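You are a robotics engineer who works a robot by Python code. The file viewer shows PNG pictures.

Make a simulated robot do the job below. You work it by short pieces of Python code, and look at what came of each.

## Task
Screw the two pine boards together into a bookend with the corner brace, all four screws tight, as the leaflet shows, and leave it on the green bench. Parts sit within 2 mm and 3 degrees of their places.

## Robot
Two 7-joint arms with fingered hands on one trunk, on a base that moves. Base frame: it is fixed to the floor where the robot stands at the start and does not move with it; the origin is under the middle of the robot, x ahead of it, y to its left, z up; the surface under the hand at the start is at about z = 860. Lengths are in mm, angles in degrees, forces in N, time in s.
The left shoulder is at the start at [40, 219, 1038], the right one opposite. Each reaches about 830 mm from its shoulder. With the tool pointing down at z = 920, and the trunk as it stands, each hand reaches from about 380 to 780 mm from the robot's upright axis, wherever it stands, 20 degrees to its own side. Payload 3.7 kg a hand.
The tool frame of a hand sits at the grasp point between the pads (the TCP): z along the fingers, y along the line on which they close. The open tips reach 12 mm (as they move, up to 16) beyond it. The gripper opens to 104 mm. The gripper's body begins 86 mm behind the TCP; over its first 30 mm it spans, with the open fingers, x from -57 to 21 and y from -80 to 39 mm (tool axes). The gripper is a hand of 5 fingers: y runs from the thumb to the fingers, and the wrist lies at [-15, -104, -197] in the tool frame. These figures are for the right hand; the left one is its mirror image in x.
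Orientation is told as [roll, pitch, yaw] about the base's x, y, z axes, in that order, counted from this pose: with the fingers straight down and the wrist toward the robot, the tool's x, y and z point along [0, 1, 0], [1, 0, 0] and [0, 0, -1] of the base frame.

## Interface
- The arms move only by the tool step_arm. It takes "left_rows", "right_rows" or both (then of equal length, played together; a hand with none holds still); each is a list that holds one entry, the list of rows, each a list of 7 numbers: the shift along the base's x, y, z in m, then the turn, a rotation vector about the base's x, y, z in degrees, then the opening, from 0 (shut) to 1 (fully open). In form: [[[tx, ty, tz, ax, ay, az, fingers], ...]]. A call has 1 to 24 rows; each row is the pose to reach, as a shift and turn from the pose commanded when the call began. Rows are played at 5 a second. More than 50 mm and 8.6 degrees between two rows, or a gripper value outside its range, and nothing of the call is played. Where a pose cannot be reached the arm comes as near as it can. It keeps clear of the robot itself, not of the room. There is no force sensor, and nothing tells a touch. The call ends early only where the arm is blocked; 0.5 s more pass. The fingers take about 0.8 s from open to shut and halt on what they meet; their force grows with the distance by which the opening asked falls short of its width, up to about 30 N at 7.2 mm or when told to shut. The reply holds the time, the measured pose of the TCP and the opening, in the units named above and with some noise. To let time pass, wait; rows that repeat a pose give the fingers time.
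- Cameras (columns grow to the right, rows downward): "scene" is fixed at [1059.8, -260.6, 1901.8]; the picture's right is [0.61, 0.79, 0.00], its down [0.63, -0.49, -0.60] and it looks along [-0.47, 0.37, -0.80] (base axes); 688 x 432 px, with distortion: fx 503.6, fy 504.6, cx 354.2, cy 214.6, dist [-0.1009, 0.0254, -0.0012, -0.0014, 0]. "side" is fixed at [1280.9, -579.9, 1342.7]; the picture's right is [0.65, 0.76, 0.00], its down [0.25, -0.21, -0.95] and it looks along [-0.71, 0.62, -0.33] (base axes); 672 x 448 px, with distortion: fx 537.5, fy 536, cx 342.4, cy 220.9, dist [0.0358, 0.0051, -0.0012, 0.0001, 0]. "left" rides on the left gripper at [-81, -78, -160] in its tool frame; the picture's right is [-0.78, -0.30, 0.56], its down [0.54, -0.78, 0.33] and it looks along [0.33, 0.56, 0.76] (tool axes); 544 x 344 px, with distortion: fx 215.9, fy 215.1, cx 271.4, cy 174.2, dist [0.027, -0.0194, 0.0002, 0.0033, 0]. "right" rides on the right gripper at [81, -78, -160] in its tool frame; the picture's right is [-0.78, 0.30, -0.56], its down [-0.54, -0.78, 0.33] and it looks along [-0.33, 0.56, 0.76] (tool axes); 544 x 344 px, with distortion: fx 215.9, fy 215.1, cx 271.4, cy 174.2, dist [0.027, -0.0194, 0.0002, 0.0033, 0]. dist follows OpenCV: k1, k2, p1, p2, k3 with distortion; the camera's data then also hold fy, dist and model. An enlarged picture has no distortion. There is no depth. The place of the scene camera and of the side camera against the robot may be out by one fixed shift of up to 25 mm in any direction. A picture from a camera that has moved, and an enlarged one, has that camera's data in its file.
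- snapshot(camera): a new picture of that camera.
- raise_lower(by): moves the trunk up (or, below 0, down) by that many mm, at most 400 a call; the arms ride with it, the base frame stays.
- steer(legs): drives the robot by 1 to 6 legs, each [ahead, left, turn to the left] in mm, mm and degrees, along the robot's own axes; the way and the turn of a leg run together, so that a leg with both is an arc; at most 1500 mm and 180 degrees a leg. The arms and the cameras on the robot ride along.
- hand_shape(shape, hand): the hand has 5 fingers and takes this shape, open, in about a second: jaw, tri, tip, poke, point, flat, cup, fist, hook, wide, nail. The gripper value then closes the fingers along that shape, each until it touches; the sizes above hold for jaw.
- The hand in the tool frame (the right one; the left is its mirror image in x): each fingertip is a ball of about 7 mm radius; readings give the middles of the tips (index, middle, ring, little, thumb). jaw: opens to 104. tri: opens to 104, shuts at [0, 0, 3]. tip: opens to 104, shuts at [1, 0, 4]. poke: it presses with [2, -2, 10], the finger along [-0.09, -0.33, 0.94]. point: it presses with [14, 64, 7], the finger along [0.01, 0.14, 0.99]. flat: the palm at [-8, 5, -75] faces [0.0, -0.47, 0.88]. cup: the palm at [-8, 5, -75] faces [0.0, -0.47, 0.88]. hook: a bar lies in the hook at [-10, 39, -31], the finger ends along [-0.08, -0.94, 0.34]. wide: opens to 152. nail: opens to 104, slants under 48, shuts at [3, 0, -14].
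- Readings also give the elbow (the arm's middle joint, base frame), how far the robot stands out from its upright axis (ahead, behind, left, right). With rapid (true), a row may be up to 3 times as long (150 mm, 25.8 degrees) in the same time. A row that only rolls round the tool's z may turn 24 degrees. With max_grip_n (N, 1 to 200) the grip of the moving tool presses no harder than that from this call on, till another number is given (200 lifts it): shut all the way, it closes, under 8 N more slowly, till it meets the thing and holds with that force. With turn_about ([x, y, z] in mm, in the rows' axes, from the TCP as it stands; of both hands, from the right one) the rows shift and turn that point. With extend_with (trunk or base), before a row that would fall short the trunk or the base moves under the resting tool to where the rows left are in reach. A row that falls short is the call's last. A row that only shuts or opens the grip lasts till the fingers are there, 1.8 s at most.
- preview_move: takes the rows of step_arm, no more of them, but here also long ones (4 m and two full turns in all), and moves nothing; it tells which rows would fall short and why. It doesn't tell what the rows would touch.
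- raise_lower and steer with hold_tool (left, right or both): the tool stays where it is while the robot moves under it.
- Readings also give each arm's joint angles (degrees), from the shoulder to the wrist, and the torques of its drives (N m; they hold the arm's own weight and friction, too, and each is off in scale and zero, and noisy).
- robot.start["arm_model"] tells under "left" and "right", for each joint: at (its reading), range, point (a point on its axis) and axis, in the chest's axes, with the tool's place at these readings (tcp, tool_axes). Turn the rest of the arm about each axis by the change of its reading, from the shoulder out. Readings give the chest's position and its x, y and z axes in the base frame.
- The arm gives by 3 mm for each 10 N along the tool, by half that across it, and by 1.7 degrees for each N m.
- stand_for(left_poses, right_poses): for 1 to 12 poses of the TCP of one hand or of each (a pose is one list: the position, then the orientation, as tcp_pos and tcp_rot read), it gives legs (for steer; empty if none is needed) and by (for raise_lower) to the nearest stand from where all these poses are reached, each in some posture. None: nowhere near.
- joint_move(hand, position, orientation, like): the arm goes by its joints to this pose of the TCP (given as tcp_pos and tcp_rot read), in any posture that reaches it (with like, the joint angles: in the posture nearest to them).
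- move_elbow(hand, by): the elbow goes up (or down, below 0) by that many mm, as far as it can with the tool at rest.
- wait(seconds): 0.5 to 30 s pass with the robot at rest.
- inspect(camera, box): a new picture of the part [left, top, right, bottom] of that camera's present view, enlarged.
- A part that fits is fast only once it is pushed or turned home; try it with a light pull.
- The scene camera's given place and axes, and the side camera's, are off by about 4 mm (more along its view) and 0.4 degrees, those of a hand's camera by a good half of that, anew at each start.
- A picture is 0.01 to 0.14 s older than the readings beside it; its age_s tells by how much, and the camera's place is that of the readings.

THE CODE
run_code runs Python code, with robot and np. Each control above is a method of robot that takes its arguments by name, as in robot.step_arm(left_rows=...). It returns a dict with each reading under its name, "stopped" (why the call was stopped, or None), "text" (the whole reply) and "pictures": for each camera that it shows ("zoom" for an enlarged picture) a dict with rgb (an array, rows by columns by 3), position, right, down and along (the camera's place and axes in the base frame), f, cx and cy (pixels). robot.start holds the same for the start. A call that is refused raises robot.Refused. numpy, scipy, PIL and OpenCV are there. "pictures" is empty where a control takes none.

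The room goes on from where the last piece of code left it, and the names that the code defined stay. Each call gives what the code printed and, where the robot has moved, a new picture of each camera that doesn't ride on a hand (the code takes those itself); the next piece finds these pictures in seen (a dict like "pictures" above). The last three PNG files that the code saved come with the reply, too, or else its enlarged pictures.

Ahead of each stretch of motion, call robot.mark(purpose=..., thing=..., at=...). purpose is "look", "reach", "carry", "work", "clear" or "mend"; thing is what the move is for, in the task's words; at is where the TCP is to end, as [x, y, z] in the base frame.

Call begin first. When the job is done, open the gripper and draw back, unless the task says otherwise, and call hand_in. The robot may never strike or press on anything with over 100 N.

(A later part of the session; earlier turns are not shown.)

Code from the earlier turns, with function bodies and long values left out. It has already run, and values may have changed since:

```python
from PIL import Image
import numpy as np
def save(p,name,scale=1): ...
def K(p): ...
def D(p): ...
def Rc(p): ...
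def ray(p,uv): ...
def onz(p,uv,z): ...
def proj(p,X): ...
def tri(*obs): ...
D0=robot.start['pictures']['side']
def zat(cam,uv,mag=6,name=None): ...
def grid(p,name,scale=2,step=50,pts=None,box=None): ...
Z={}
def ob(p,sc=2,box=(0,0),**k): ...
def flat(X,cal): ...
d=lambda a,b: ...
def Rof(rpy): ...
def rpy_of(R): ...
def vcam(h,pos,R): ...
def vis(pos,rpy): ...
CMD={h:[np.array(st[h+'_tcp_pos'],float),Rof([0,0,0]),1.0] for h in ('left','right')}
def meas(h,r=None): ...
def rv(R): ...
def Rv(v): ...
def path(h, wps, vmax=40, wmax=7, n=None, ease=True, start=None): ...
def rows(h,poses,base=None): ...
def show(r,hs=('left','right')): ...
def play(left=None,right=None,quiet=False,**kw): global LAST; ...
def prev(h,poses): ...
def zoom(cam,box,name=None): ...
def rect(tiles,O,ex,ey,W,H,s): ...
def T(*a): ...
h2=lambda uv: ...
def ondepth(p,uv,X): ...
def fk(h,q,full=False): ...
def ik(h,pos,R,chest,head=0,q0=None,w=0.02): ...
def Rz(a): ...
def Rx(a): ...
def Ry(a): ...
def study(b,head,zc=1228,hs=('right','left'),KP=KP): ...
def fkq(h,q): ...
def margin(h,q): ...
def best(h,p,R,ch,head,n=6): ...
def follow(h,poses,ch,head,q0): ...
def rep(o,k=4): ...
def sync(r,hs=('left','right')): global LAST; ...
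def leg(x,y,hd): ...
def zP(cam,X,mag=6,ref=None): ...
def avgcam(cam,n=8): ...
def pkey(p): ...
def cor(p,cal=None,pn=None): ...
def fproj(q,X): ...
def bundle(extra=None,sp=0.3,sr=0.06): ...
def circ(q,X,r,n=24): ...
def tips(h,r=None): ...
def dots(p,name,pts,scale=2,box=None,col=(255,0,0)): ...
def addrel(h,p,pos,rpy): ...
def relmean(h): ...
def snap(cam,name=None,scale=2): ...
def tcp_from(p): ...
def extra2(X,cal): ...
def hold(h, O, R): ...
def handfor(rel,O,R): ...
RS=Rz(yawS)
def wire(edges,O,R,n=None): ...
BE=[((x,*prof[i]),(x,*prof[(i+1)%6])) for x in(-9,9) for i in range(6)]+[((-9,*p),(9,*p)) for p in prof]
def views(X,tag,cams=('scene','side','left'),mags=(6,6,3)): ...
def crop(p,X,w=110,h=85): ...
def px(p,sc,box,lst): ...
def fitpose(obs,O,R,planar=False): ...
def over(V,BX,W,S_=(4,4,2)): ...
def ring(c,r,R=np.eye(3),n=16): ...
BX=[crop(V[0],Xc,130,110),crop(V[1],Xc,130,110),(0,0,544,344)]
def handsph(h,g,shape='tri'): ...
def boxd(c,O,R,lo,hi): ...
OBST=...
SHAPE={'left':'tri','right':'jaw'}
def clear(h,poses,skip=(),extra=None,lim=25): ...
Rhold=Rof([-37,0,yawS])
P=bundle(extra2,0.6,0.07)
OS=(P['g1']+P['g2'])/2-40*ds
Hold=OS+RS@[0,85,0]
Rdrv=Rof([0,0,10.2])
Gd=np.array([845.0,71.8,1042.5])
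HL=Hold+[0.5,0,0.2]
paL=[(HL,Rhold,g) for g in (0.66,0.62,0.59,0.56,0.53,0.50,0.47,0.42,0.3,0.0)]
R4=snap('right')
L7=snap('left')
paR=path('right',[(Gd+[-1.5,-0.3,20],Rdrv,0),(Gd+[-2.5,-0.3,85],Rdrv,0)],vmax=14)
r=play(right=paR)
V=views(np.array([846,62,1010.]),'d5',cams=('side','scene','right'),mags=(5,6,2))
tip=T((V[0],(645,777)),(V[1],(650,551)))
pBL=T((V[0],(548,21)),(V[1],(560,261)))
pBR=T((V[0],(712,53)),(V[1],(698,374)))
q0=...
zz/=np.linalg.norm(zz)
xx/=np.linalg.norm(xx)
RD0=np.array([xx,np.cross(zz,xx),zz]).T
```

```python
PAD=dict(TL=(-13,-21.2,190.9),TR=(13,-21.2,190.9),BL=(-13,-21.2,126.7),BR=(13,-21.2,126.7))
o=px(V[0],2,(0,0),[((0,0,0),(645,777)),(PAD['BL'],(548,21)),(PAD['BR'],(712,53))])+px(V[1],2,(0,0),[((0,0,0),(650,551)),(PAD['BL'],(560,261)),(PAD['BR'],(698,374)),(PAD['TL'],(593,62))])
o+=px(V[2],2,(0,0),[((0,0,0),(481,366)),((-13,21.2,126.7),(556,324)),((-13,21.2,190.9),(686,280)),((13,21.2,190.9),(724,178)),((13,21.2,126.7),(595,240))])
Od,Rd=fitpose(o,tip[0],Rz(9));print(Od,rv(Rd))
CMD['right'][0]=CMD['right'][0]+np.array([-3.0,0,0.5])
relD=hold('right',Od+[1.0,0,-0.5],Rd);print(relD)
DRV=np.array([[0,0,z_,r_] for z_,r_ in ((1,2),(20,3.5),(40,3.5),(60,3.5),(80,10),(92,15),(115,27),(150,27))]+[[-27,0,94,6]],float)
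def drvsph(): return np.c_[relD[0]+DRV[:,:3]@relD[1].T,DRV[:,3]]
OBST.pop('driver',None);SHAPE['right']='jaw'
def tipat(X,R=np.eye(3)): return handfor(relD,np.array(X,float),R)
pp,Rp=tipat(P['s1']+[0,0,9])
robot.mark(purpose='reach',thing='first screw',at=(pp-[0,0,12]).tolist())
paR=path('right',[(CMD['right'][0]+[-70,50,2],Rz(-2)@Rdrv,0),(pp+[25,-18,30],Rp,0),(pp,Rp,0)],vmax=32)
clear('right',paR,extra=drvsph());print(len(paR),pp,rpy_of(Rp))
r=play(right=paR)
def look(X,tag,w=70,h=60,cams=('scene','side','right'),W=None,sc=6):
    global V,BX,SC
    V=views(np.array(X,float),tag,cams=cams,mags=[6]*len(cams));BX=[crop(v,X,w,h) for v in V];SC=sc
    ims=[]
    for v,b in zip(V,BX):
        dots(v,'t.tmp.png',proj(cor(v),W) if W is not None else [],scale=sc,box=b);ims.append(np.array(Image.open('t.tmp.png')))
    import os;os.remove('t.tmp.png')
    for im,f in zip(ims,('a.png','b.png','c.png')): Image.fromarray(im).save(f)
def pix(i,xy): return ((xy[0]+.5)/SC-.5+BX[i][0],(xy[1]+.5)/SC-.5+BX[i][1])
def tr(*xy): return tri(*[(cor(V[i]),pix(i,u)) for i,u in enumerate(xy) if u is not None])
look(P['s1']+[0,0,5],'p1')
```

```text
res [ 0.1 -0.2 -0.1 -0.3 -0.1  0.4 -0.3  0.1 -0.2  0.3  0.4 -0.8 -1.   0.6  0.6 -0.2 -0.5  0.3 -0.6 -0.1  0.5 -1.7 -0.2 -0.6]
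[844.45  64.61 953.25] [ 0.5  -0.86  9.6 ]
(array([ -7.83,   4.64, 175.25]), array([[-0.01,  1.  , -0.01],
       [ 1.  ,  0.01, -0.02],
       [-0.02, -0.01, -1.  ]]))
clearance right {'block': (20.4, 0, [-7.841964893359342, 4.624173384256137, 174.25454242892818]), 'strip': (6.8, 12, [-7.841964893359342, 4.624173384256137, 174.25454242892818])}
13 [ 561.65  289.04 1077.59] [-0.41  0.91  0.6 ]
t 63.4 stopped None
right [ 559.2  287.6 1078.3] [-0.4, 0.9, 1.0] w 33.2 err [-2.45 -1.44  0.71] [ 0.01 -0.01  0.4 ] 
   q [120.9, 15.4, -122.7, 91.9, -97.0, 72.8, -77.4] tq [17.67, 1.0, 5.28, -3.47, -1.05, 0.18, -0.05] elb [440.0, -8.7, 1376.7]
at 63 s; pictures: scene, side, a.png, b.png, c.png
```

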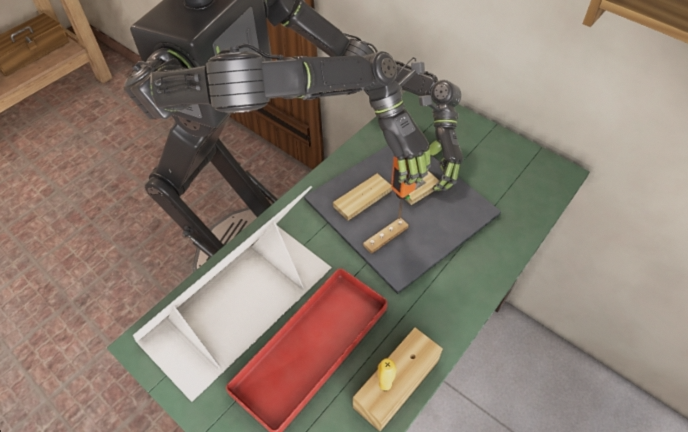

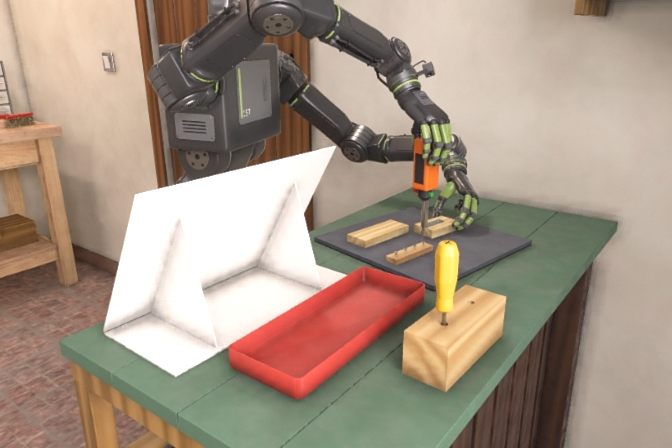

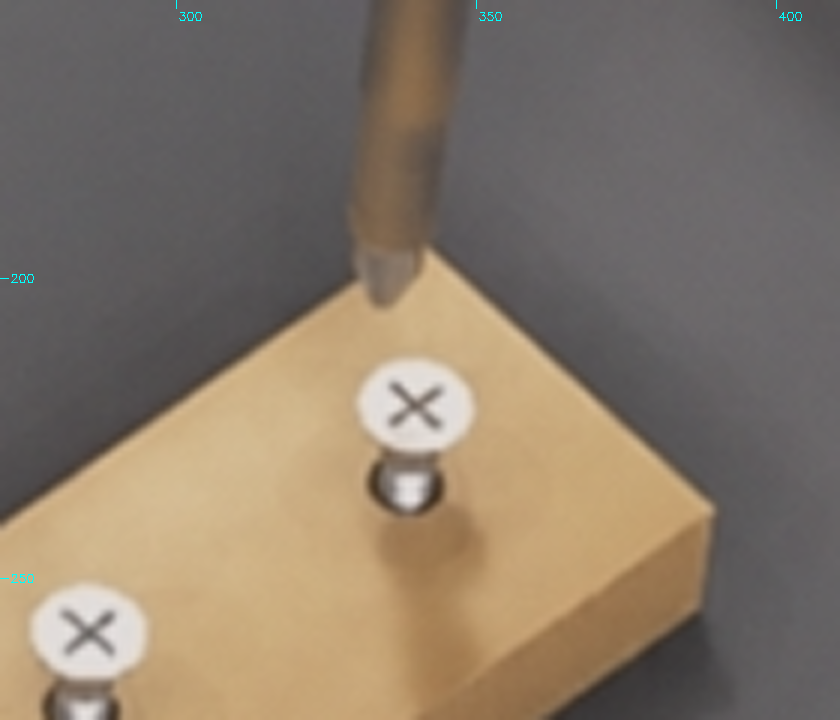

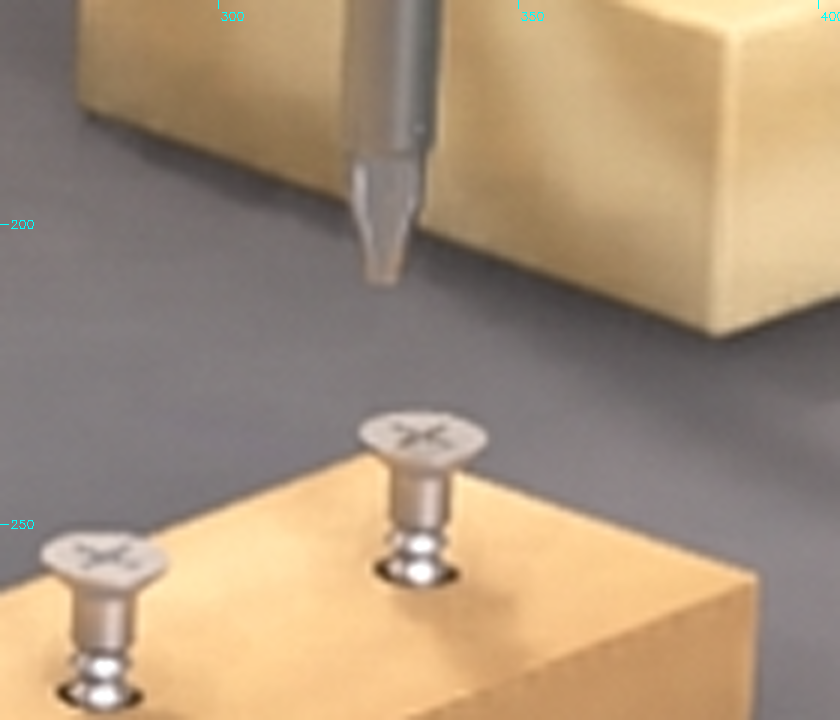

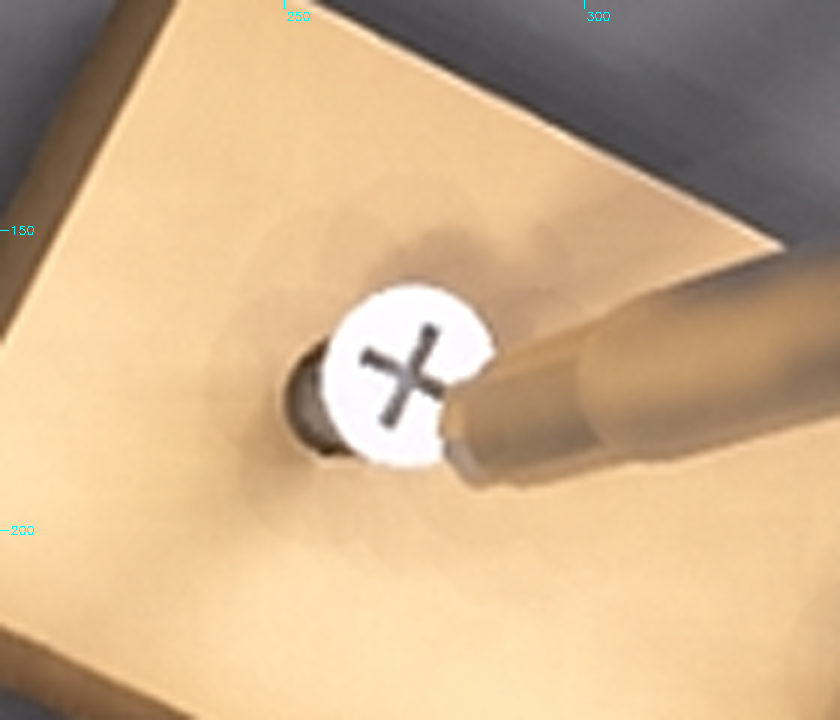

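```python
t_=tr((384,299),(383,283));s_=tr((415,404),(423,436));print(t_,s_,s_[0]-t_[0])
print(proj(cor(V[2]),[s_[0],t_[0]]),pix(2,(409,378)))
def nudge(d,n=3,h='right',quiet=False):
    p0,R0_,g=CMD[h];return play(**{h:path(h,[(p0+np.array(d,float),R0_,g)],n=n,ease=False)},quiet=quiet)
dd=s_[0]-t_[0]+[0,0,2.0]
p0,R0_,g=CMD['right']
play(right=[(p0+dd*[.7,.7,.3],R0_,g),(p0+dd*[1,1,.7],R0_,g),(p0+dd,R0_,g)])
look(P['s1']+[0,0,5],'p2')
```

```text
(array([560.33, 279.06, 902.97]), [0.1, 0.1]) (array([563.44, 280.  , 893.46]), [0.1, 0.1]) [ 3.12  0.94 -9.51]
[[266.97 174.74]
 [276.65 183.58]] (270.75, 174.58333333333334)
t 64.3 stopped None
right [ 564.4  289.6 1071.1] [-0.4, 0.9, 1.0] w 33.2 err [-0.36 -0.39  1.01] [ 0.01 -0.01  0.4 ] 
   q [119.9, 15.1, -123.1, 90.9, -97.7, 72.2, -77.5] tq [17.79, 0.97, 5.09, -3.09, -1.09, 0.2, 0.02] elb [439.8, -2.2, 1372.7]
at 64 s; pictures: scene, side, a.png, b.png, c.png
```

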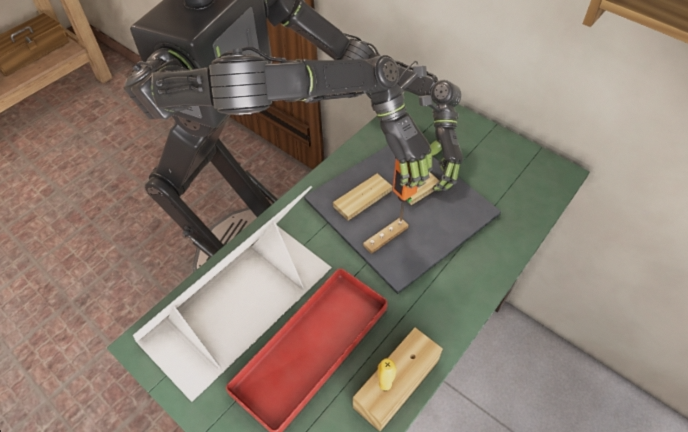

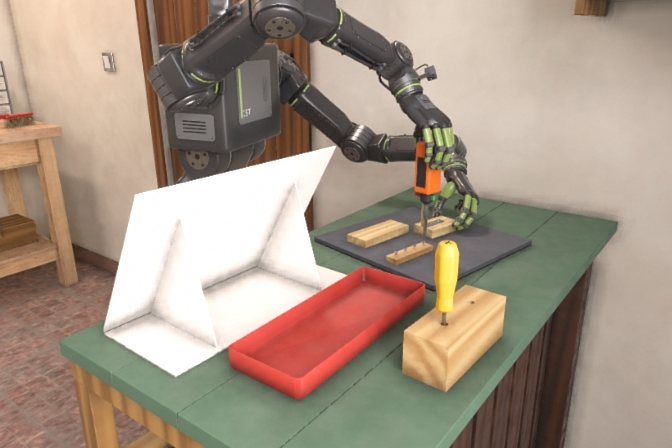

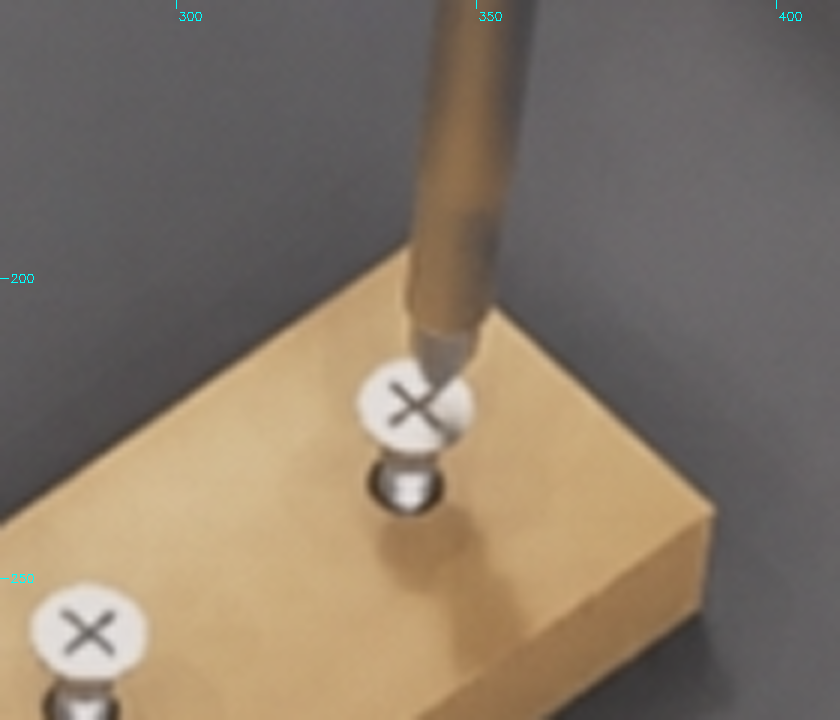

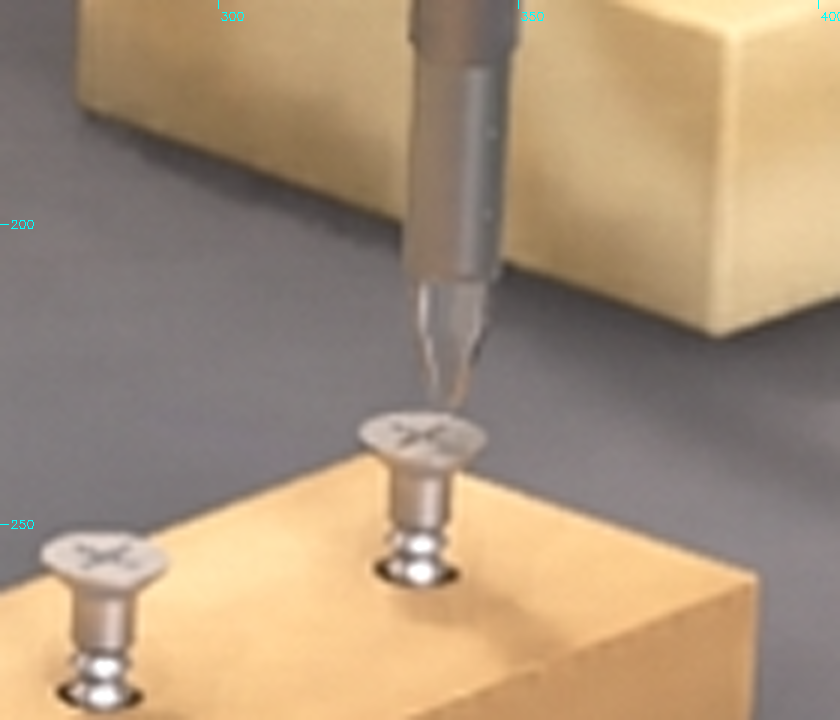

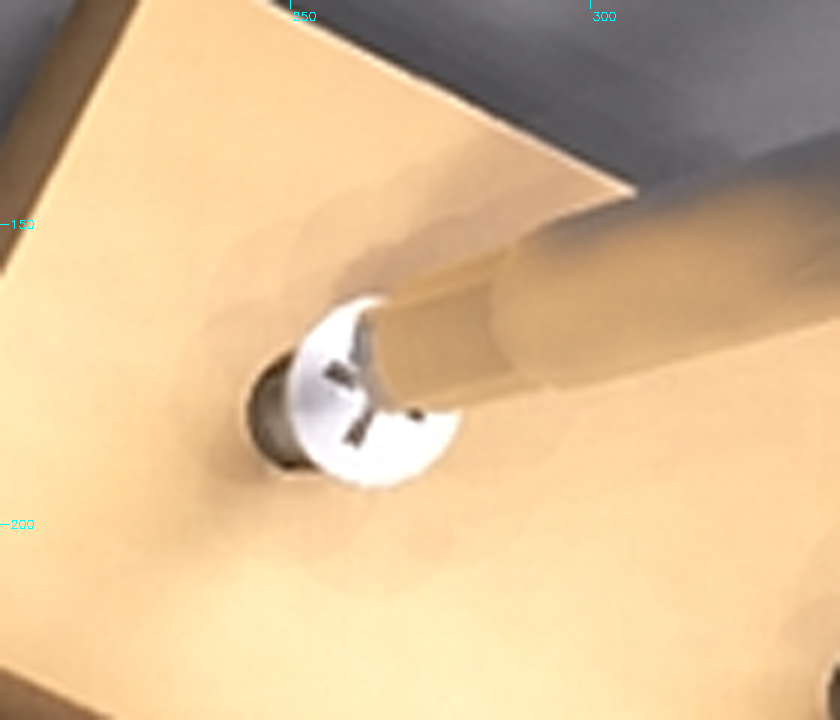

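```python
t_=tr((438,384),(446,406));print(t_,s_[0]-t_[0])
dd=(s_[0]-t_[0])*[.85,.85,1]
p0,R0_,g=CMD['right']
play(right=[(p0+dd*[1,1,.2],R0_,g),(p0+dd*[1,1,.7],R0_,g),(p0+dd+[0,0,-1.0],R0_,g),(p0+dd+[0,0,-2.5],R0_,g)])
look(P['s1']+[0,0,5],'p3')
```

```text
(array([564.04, 281.36, 895.29]), [0.1, 0.1]) [-0.6  -1.36 -1.82]
t 65.3 stopped None
right [ 564.   288.7 1067.2] [-0.3, 0.8, 0.9] w 33.2 err [-0.25 -0.13  1.44] [ 0.12 -0.1   0.3 ] 
   q [119.5, 15.1, -123.3, 91.4, -98.2, 72.0, -76.9] tq [17.21, -0.09, 4.91, -3.29, -0.93, 0.22, 0.0] elb [441.2, -3.2, 1371.5]
at 65 s; pictures: scene, side, a.png, b.png, c.png
```

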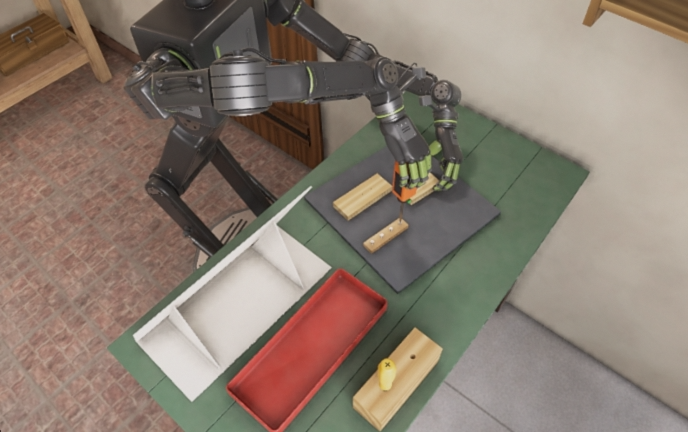

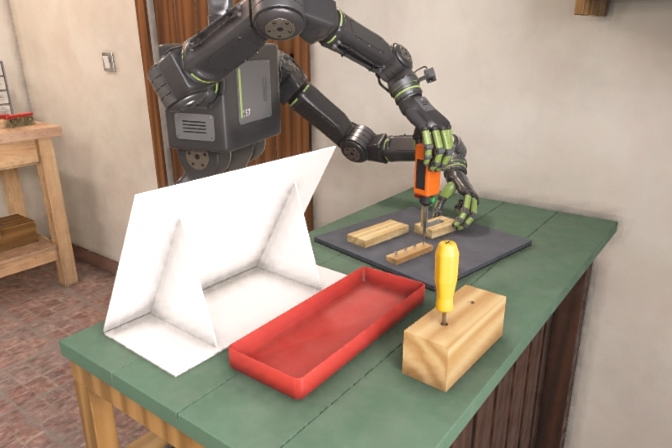

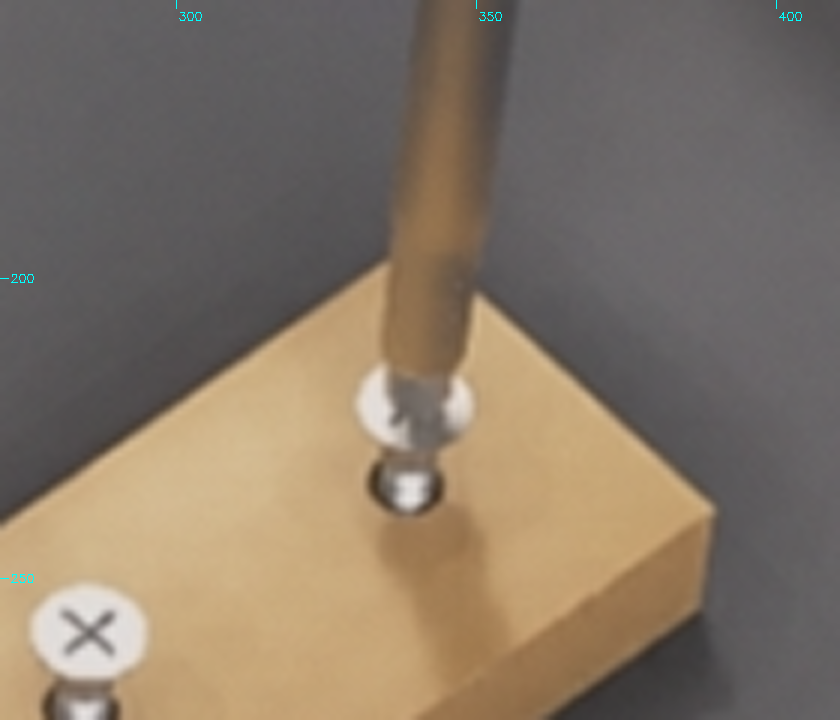

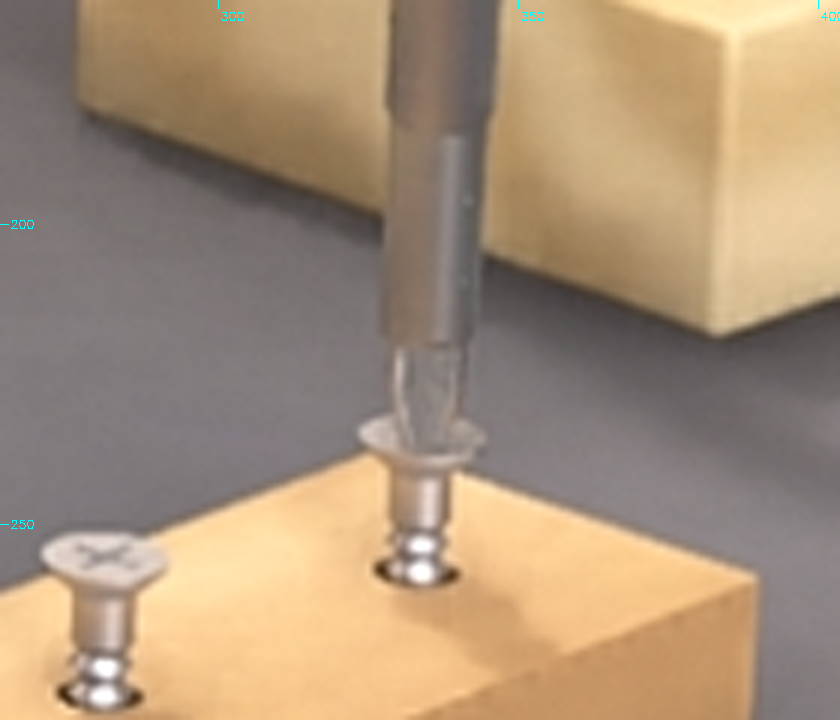

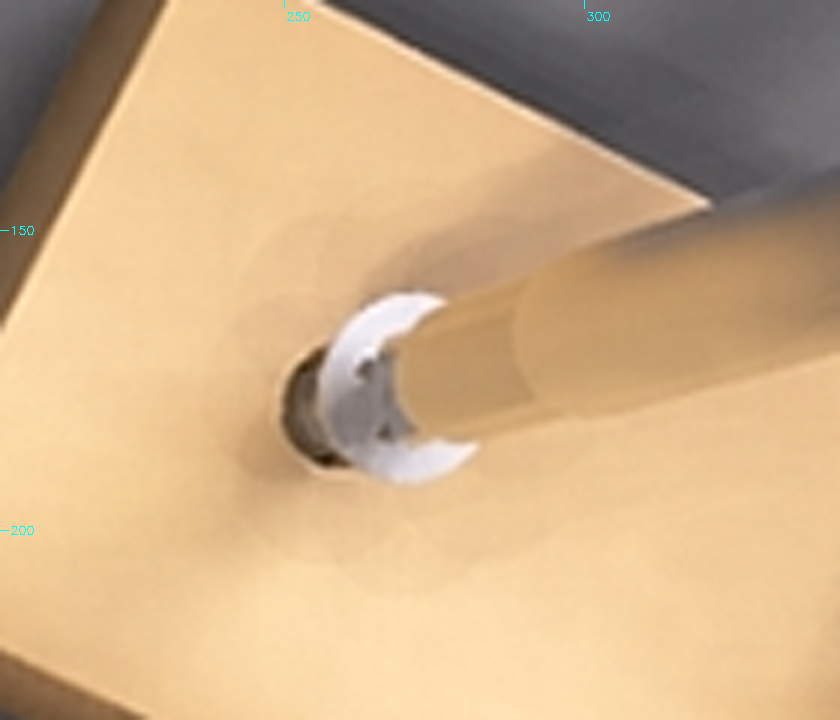

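```python
p0,R0_,g=CMD['right']
relD=hold('right',s_[0]+[0.1,0.1,-2.3],np.eye(3))
robot.mark(purpose='carry',thing='first screw',at=tipat(P['g1']+[0,0,20])[0].tolist())
play(right=[(p0+[0,0,z_],R0_,g) for z_ in (-0.8,-0.8,2,7,14,21,26)])
look(P['s1']+[0,0,12],'p4')
```

```text
t 67.0 stopped None
right [ 564.6  290.5 1093.3] [-0.4, 1.0, 0.9] w 33.2 err [0.35 1.67 1.54] [0.01 0.09 0.3 ] 
   q [121.6, 15.5, -121.6, 90.2, -95.8, 73.8, -79.8] tq [17.82, 0.87, 5.24, -3.56, -0.94, 0.29, -0.06] elb [438.1, -5.8, 1379.7]
at 67 s; pictures: scene, side, a.png, b.png, c.png
```

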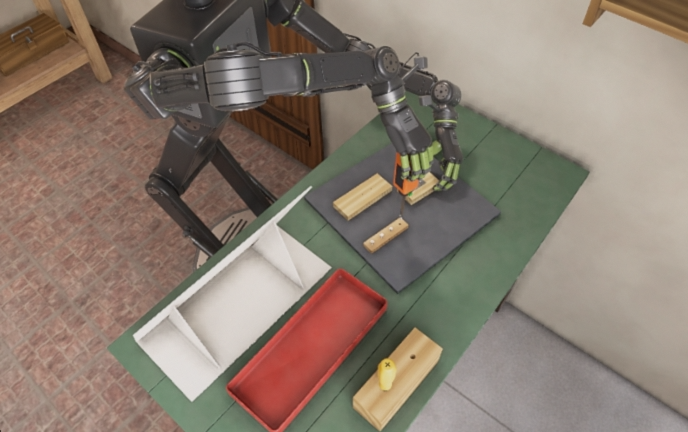

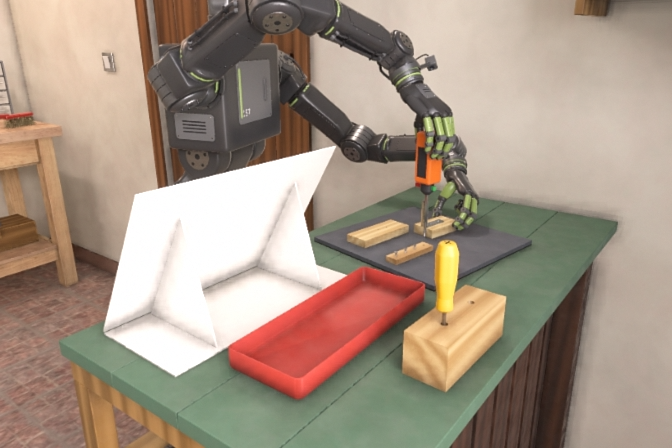

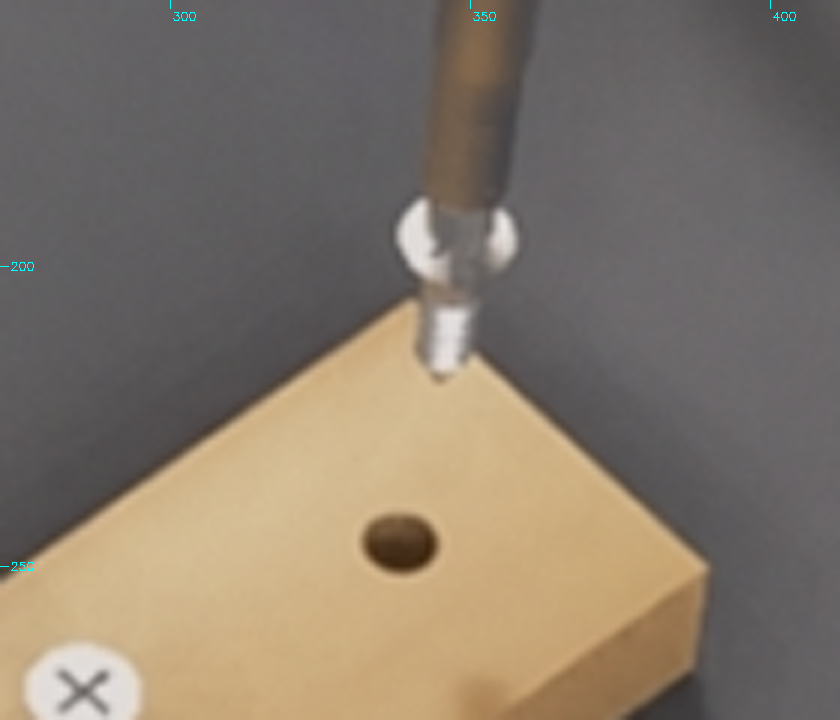

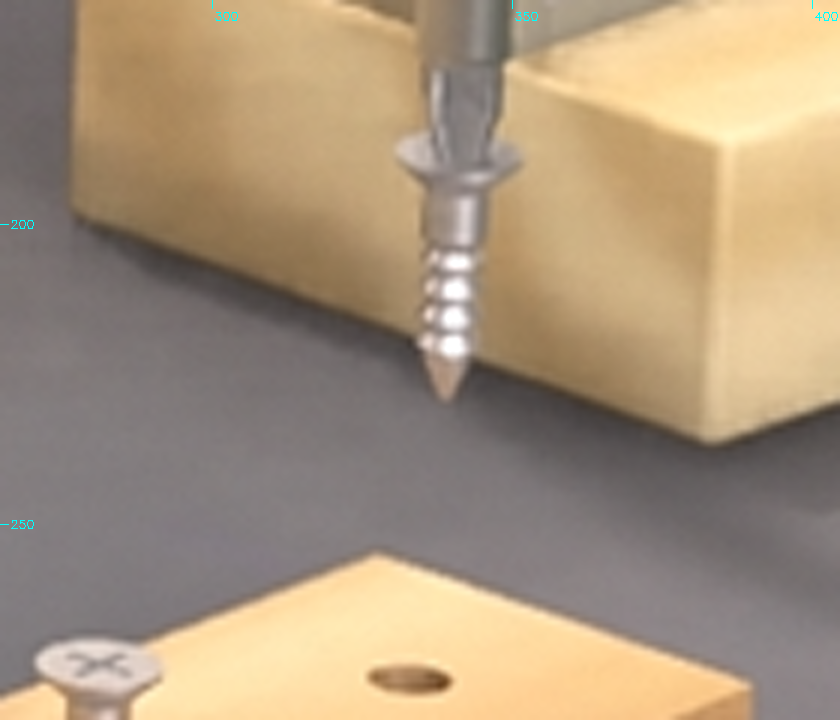

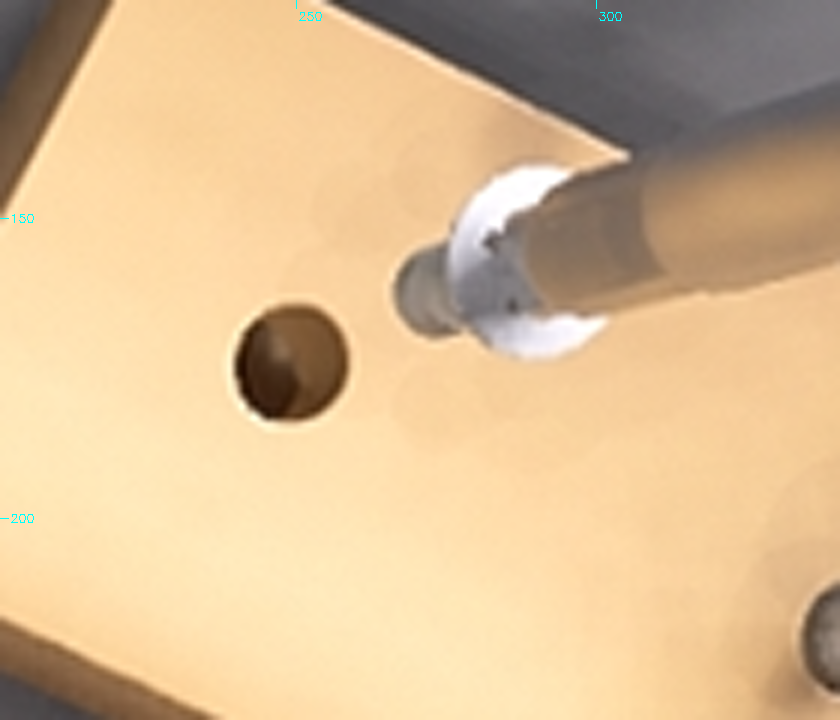

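```python
pt=tr((441,381),(445,403));hd=tr((458,238),(460,155));print(pt,hd,hd[0]-pt[0])
relS=hold('right',pt[0],np.eye(3))   # screw point in the commanded hand frame
def ptat(X): return handfor(relS,np.array(X,float),np.eye(3))
pp,Rp=ptat(P['g1']+[0,0,8])
paR=path('right',[(pp+[45,-25,16],Rp,0),(pp+[16,0,12],Rp,0),(pp,Rp,0)],vmax=20)
clear('right',paR,extra=drvsph())
def armgap(poses):
    pl,Rl,gl=CMD['left'];a=handsph('left',0.5,SHAPE['left']);a=np.c_[pl+a[:,:3]@Rl.T,a[:,3]];m=1e9
    for p,R,g in poses:
        b=np.vstack([handsph('right',0.4,'jaw'),drvsph()]);b=np.c_[p+b[:,:3]@R.T,b[:,3]]
        m=min(m,(np.linalg.norm(a[:,None,:3]-b[None,:,:3],axis=2)-a[:,None,3]-b[None,:,3]).min())
    print('hand gap',round(m,1))
armgap(paR);armgap([(ptat(P['g2']+[0,0,-20])[0],Rp,0)])
r=play(right=paR)
look(P['g1']+[0,0,10],'q1',cams=('scene','side','left'))
```

```text
(array([564.12, 281.29, 902.69]), [0.0, 0.0]) (array([564.29, 281.12, 919.16]), [0.1, 0.1]) [ 0.18 -0.17 16.47]
clearance right {'strip': (24.9, 0, [-7.4632107719383, 1.9445413925352155, 173.64790340756156]), 'brace': (18.2, 7, [-7.600573125703615, 1.6440266112850066, 154.65077671824304]), 'short': (20.3, 7, [-7.4632107719383, 1.9445413925352155, 173.64790340756156])}
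hand gap 57.3
hand gap 31.8
t 69.5 stopped None
right [ 502.6  383.9 1093.2] [-0.4, 1.0, 0.9] w 33.2 err [-0.63  2.25  1.89] [0.01 0.09 0.3 ] 
   q [116.9, -0.6, -114.7, 76.9, -93.6, 80.6, -77.2] tq [18.68, 3.14, 4.74, -3.26, -1.06, 0.2, 0.0] elb [411.0, 79.3, 1362.1]
at 70 s; pictures: scene, side, a.png, b.png, c.png
```

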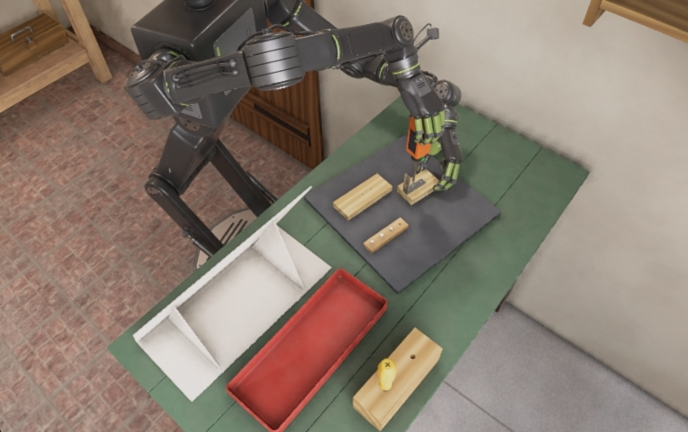

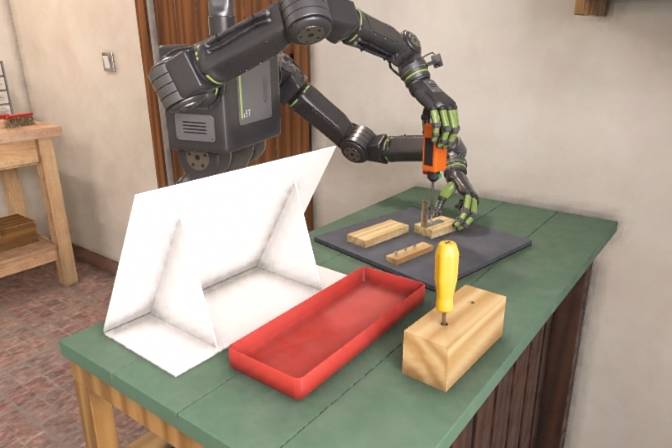

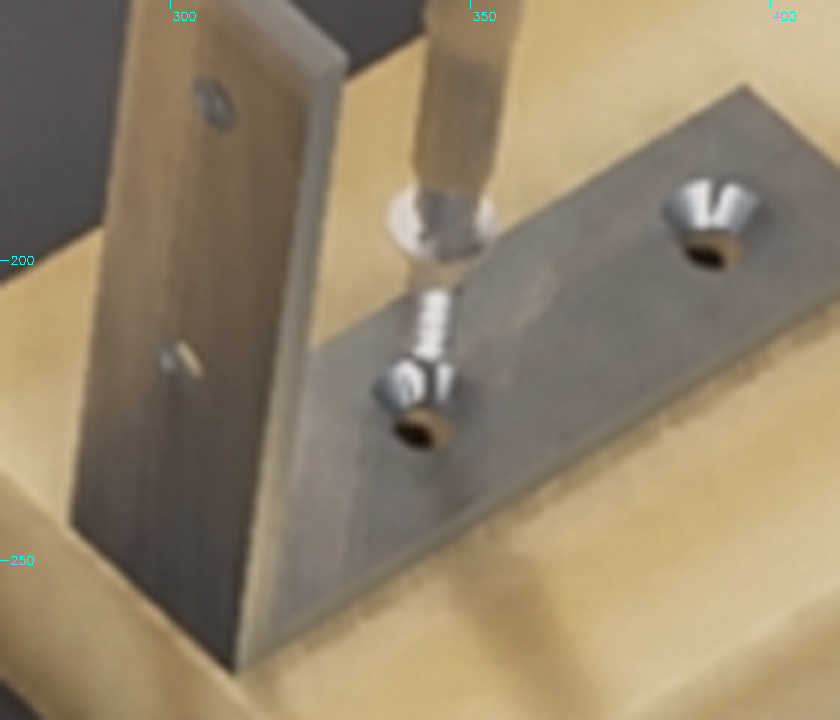

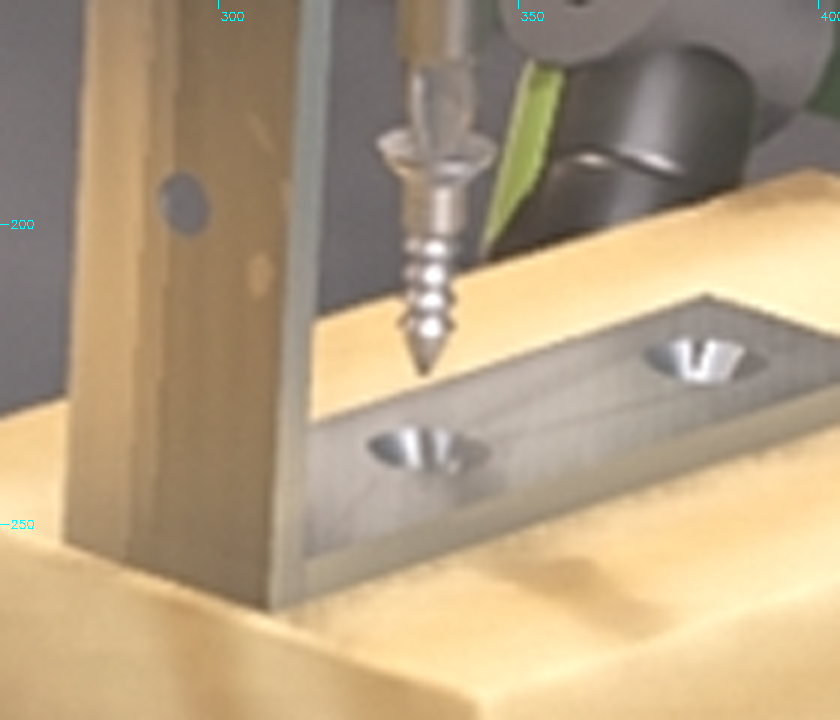

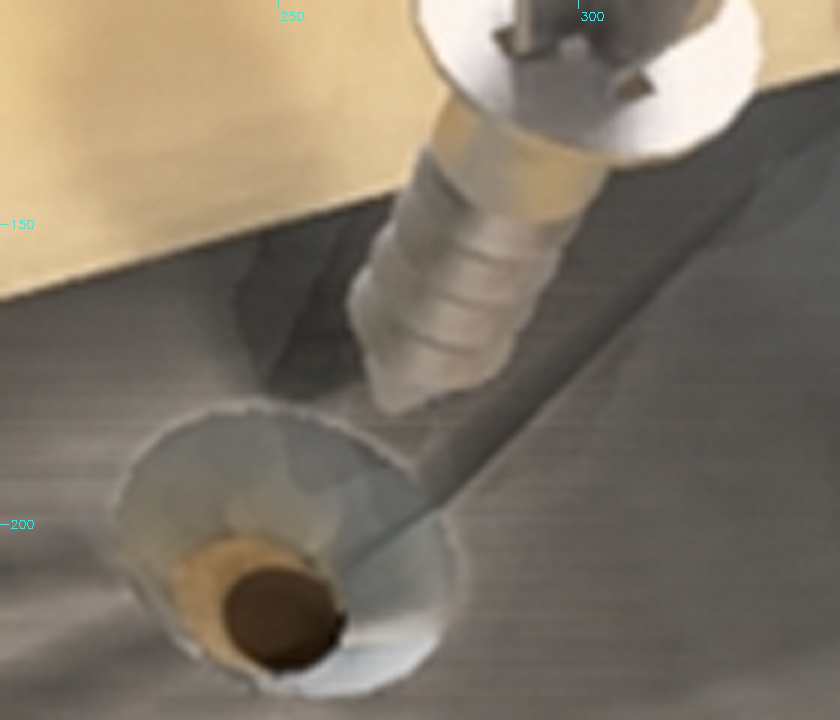

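```python
def anchor(i,xy,X):
    # shift picture i so that X lands on the seen pixel
    q=cor(V[i]);e=np.array(pix(i,xy))-proj(q,X)[0];q['cx']+=e[0];q['cy']+=e[1];return q,e
G1=onz(cor(V[0]),pix(0,(413,435)),P['g1'][2]);print(G1,G1-P['g1'])
qL,e=anchor(2,(284,617),G1);print(e)
pt=tri((cor(V[1]),pix(1,(424,376))),(qL,pix(2,(392,411))));print(pt,pt[0]-G1)
hd=tr((442,220),(436,148));print(hd,hd[0]-G1)
print('brace hole',tr((419,397),(429,451)))
```

```text
[501.81 375.5  894.24] [-1.29  1.4   0.  ]
[-0.99 -3.38]
(array([502.23, 375.02, 903.07]), [0.0, 0.0]) [ 0.42 -0.49  8.83]
(array([502.49, 374.58, 919.23]), [0.1, 0.1]) [ 0.68 -0.92 24.99]
brace hole (array([501.39, 376.52, 897.25]), [0.3, 0.3])
at 70 s; pictures: none, as the robot has not moved
```

```python
V1,BX1=V,BX
V=views(OS+[0,28,27],'q2',cams=('scene','side'),mags=(6,6));BX=[crop(v,OS+[0,28,15],130,110) for v in V]
def boxE(lo,hi):
    E=[]
    for k in range(3):
        i,j=[a for a in range(3) if a!=k]
        for u in(lo[i],hi[i]):
            for w in(lo[j],hi[j]):
                a=[0]*3;b=[0]*3;a[i]=b[i]=u;a[j]=b[j]=w;a[k]=lo[k];b[k]=hi[k];E.append((a,b))
    return E
SE=boxE((-29,0,-22),(29,100,0));LE=boxE((-29,-128,-18),(29,22,0))
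over(V,BX,np.vstack([wire(BE,OS,RS),wire(SE,OS,RS)]))
```

```text
at 70 s; pictures: a.png, b.png
```

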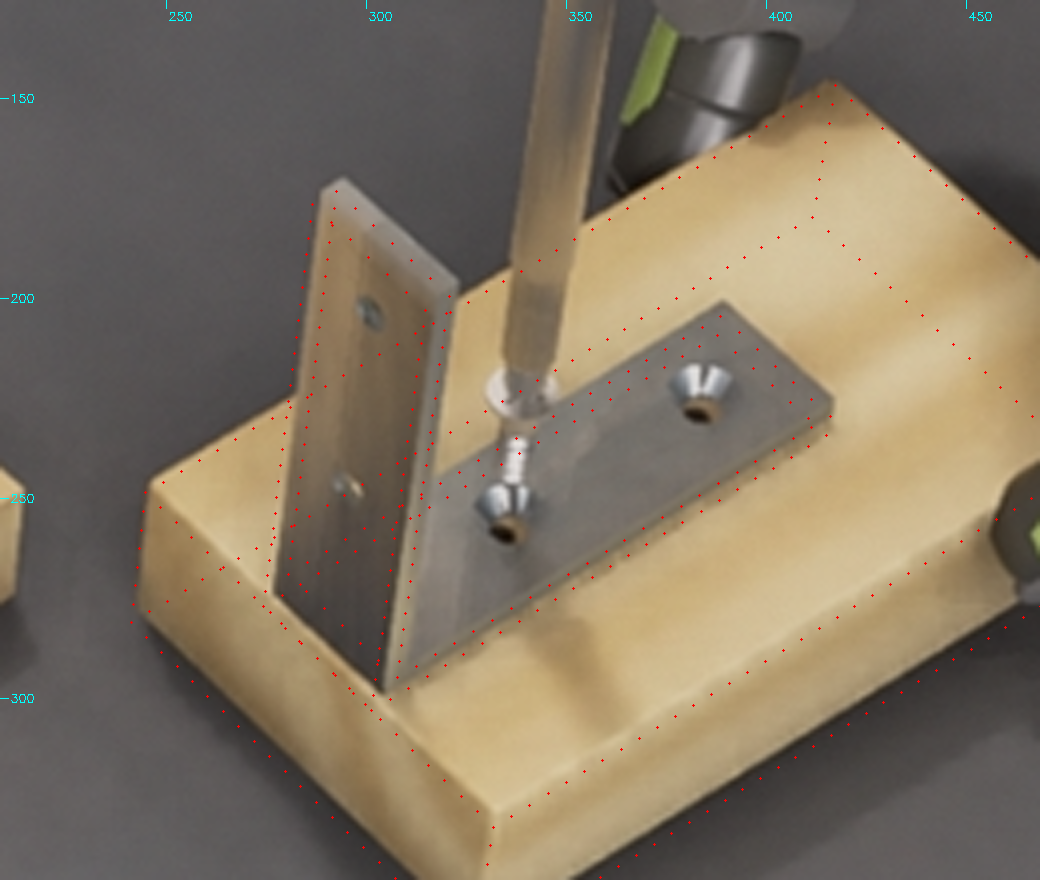

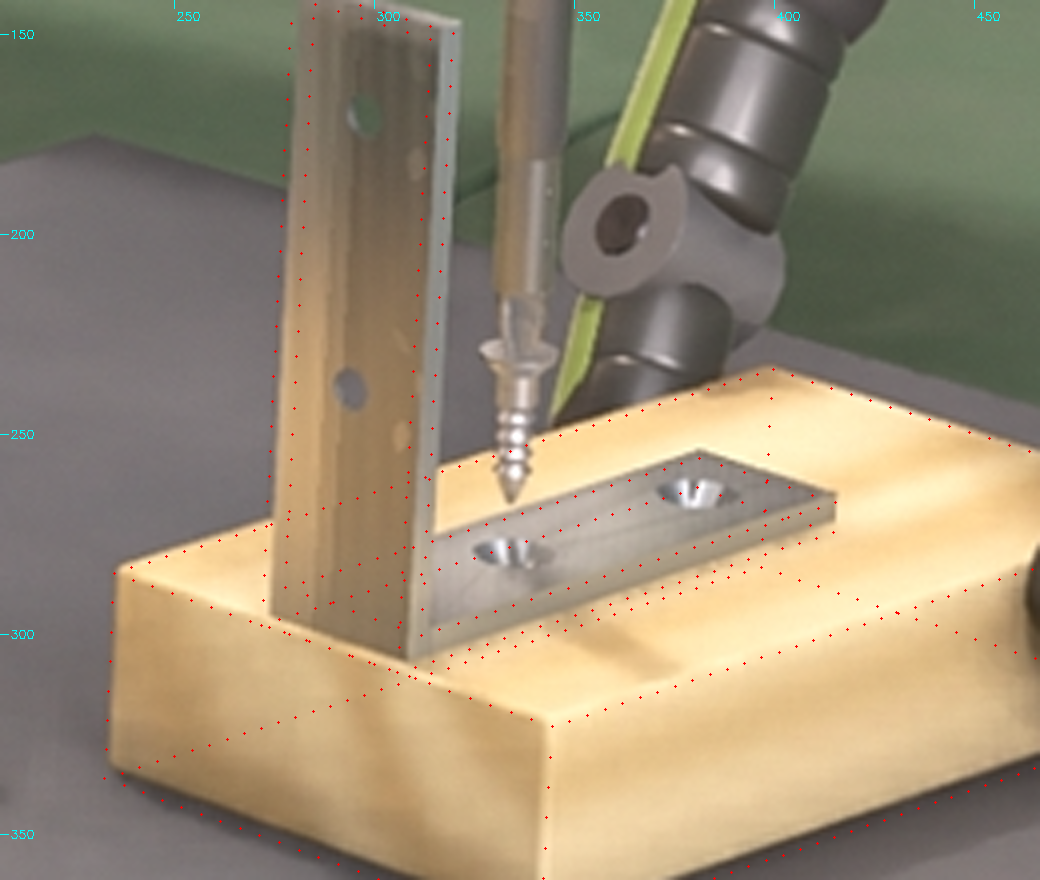

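```python
p0,R0_,g=CMD['right'];c0=p0+np.array([-0.4,0.5,-8.83])   # commanded place with the point at the wood's surface
robot.mark(purpose='work',thing='first screw',at=(c0+[0,0,-15]).tolist())
play(right=[(c0+[0,0,z_],R0_,g) for z_ in (6,3,0.5,-1.5,-2.5)])
look(G1+[0,0,8],'q3',cams=('scene','side','left'))
```

```text
t 70.8 stopped None
right [ 501.5  381.9 1084.3] [-0.4, 0.6, 0.9] w 33.0 err [-1.33 -0.25  4.32] [ 0.02 -0.31  0.3 ] 
   q [116.2, -0.7, -115.3, 77.5, -94.5, 80.1, -76.2] tq [14.9, 2.12, 3.36, -1.71, -0.2, 0.09, 0.01] elb [412.2, 78.1, 1358.4]
at 71 s; pictures: scene, side, a.png, b.png, c.png
```

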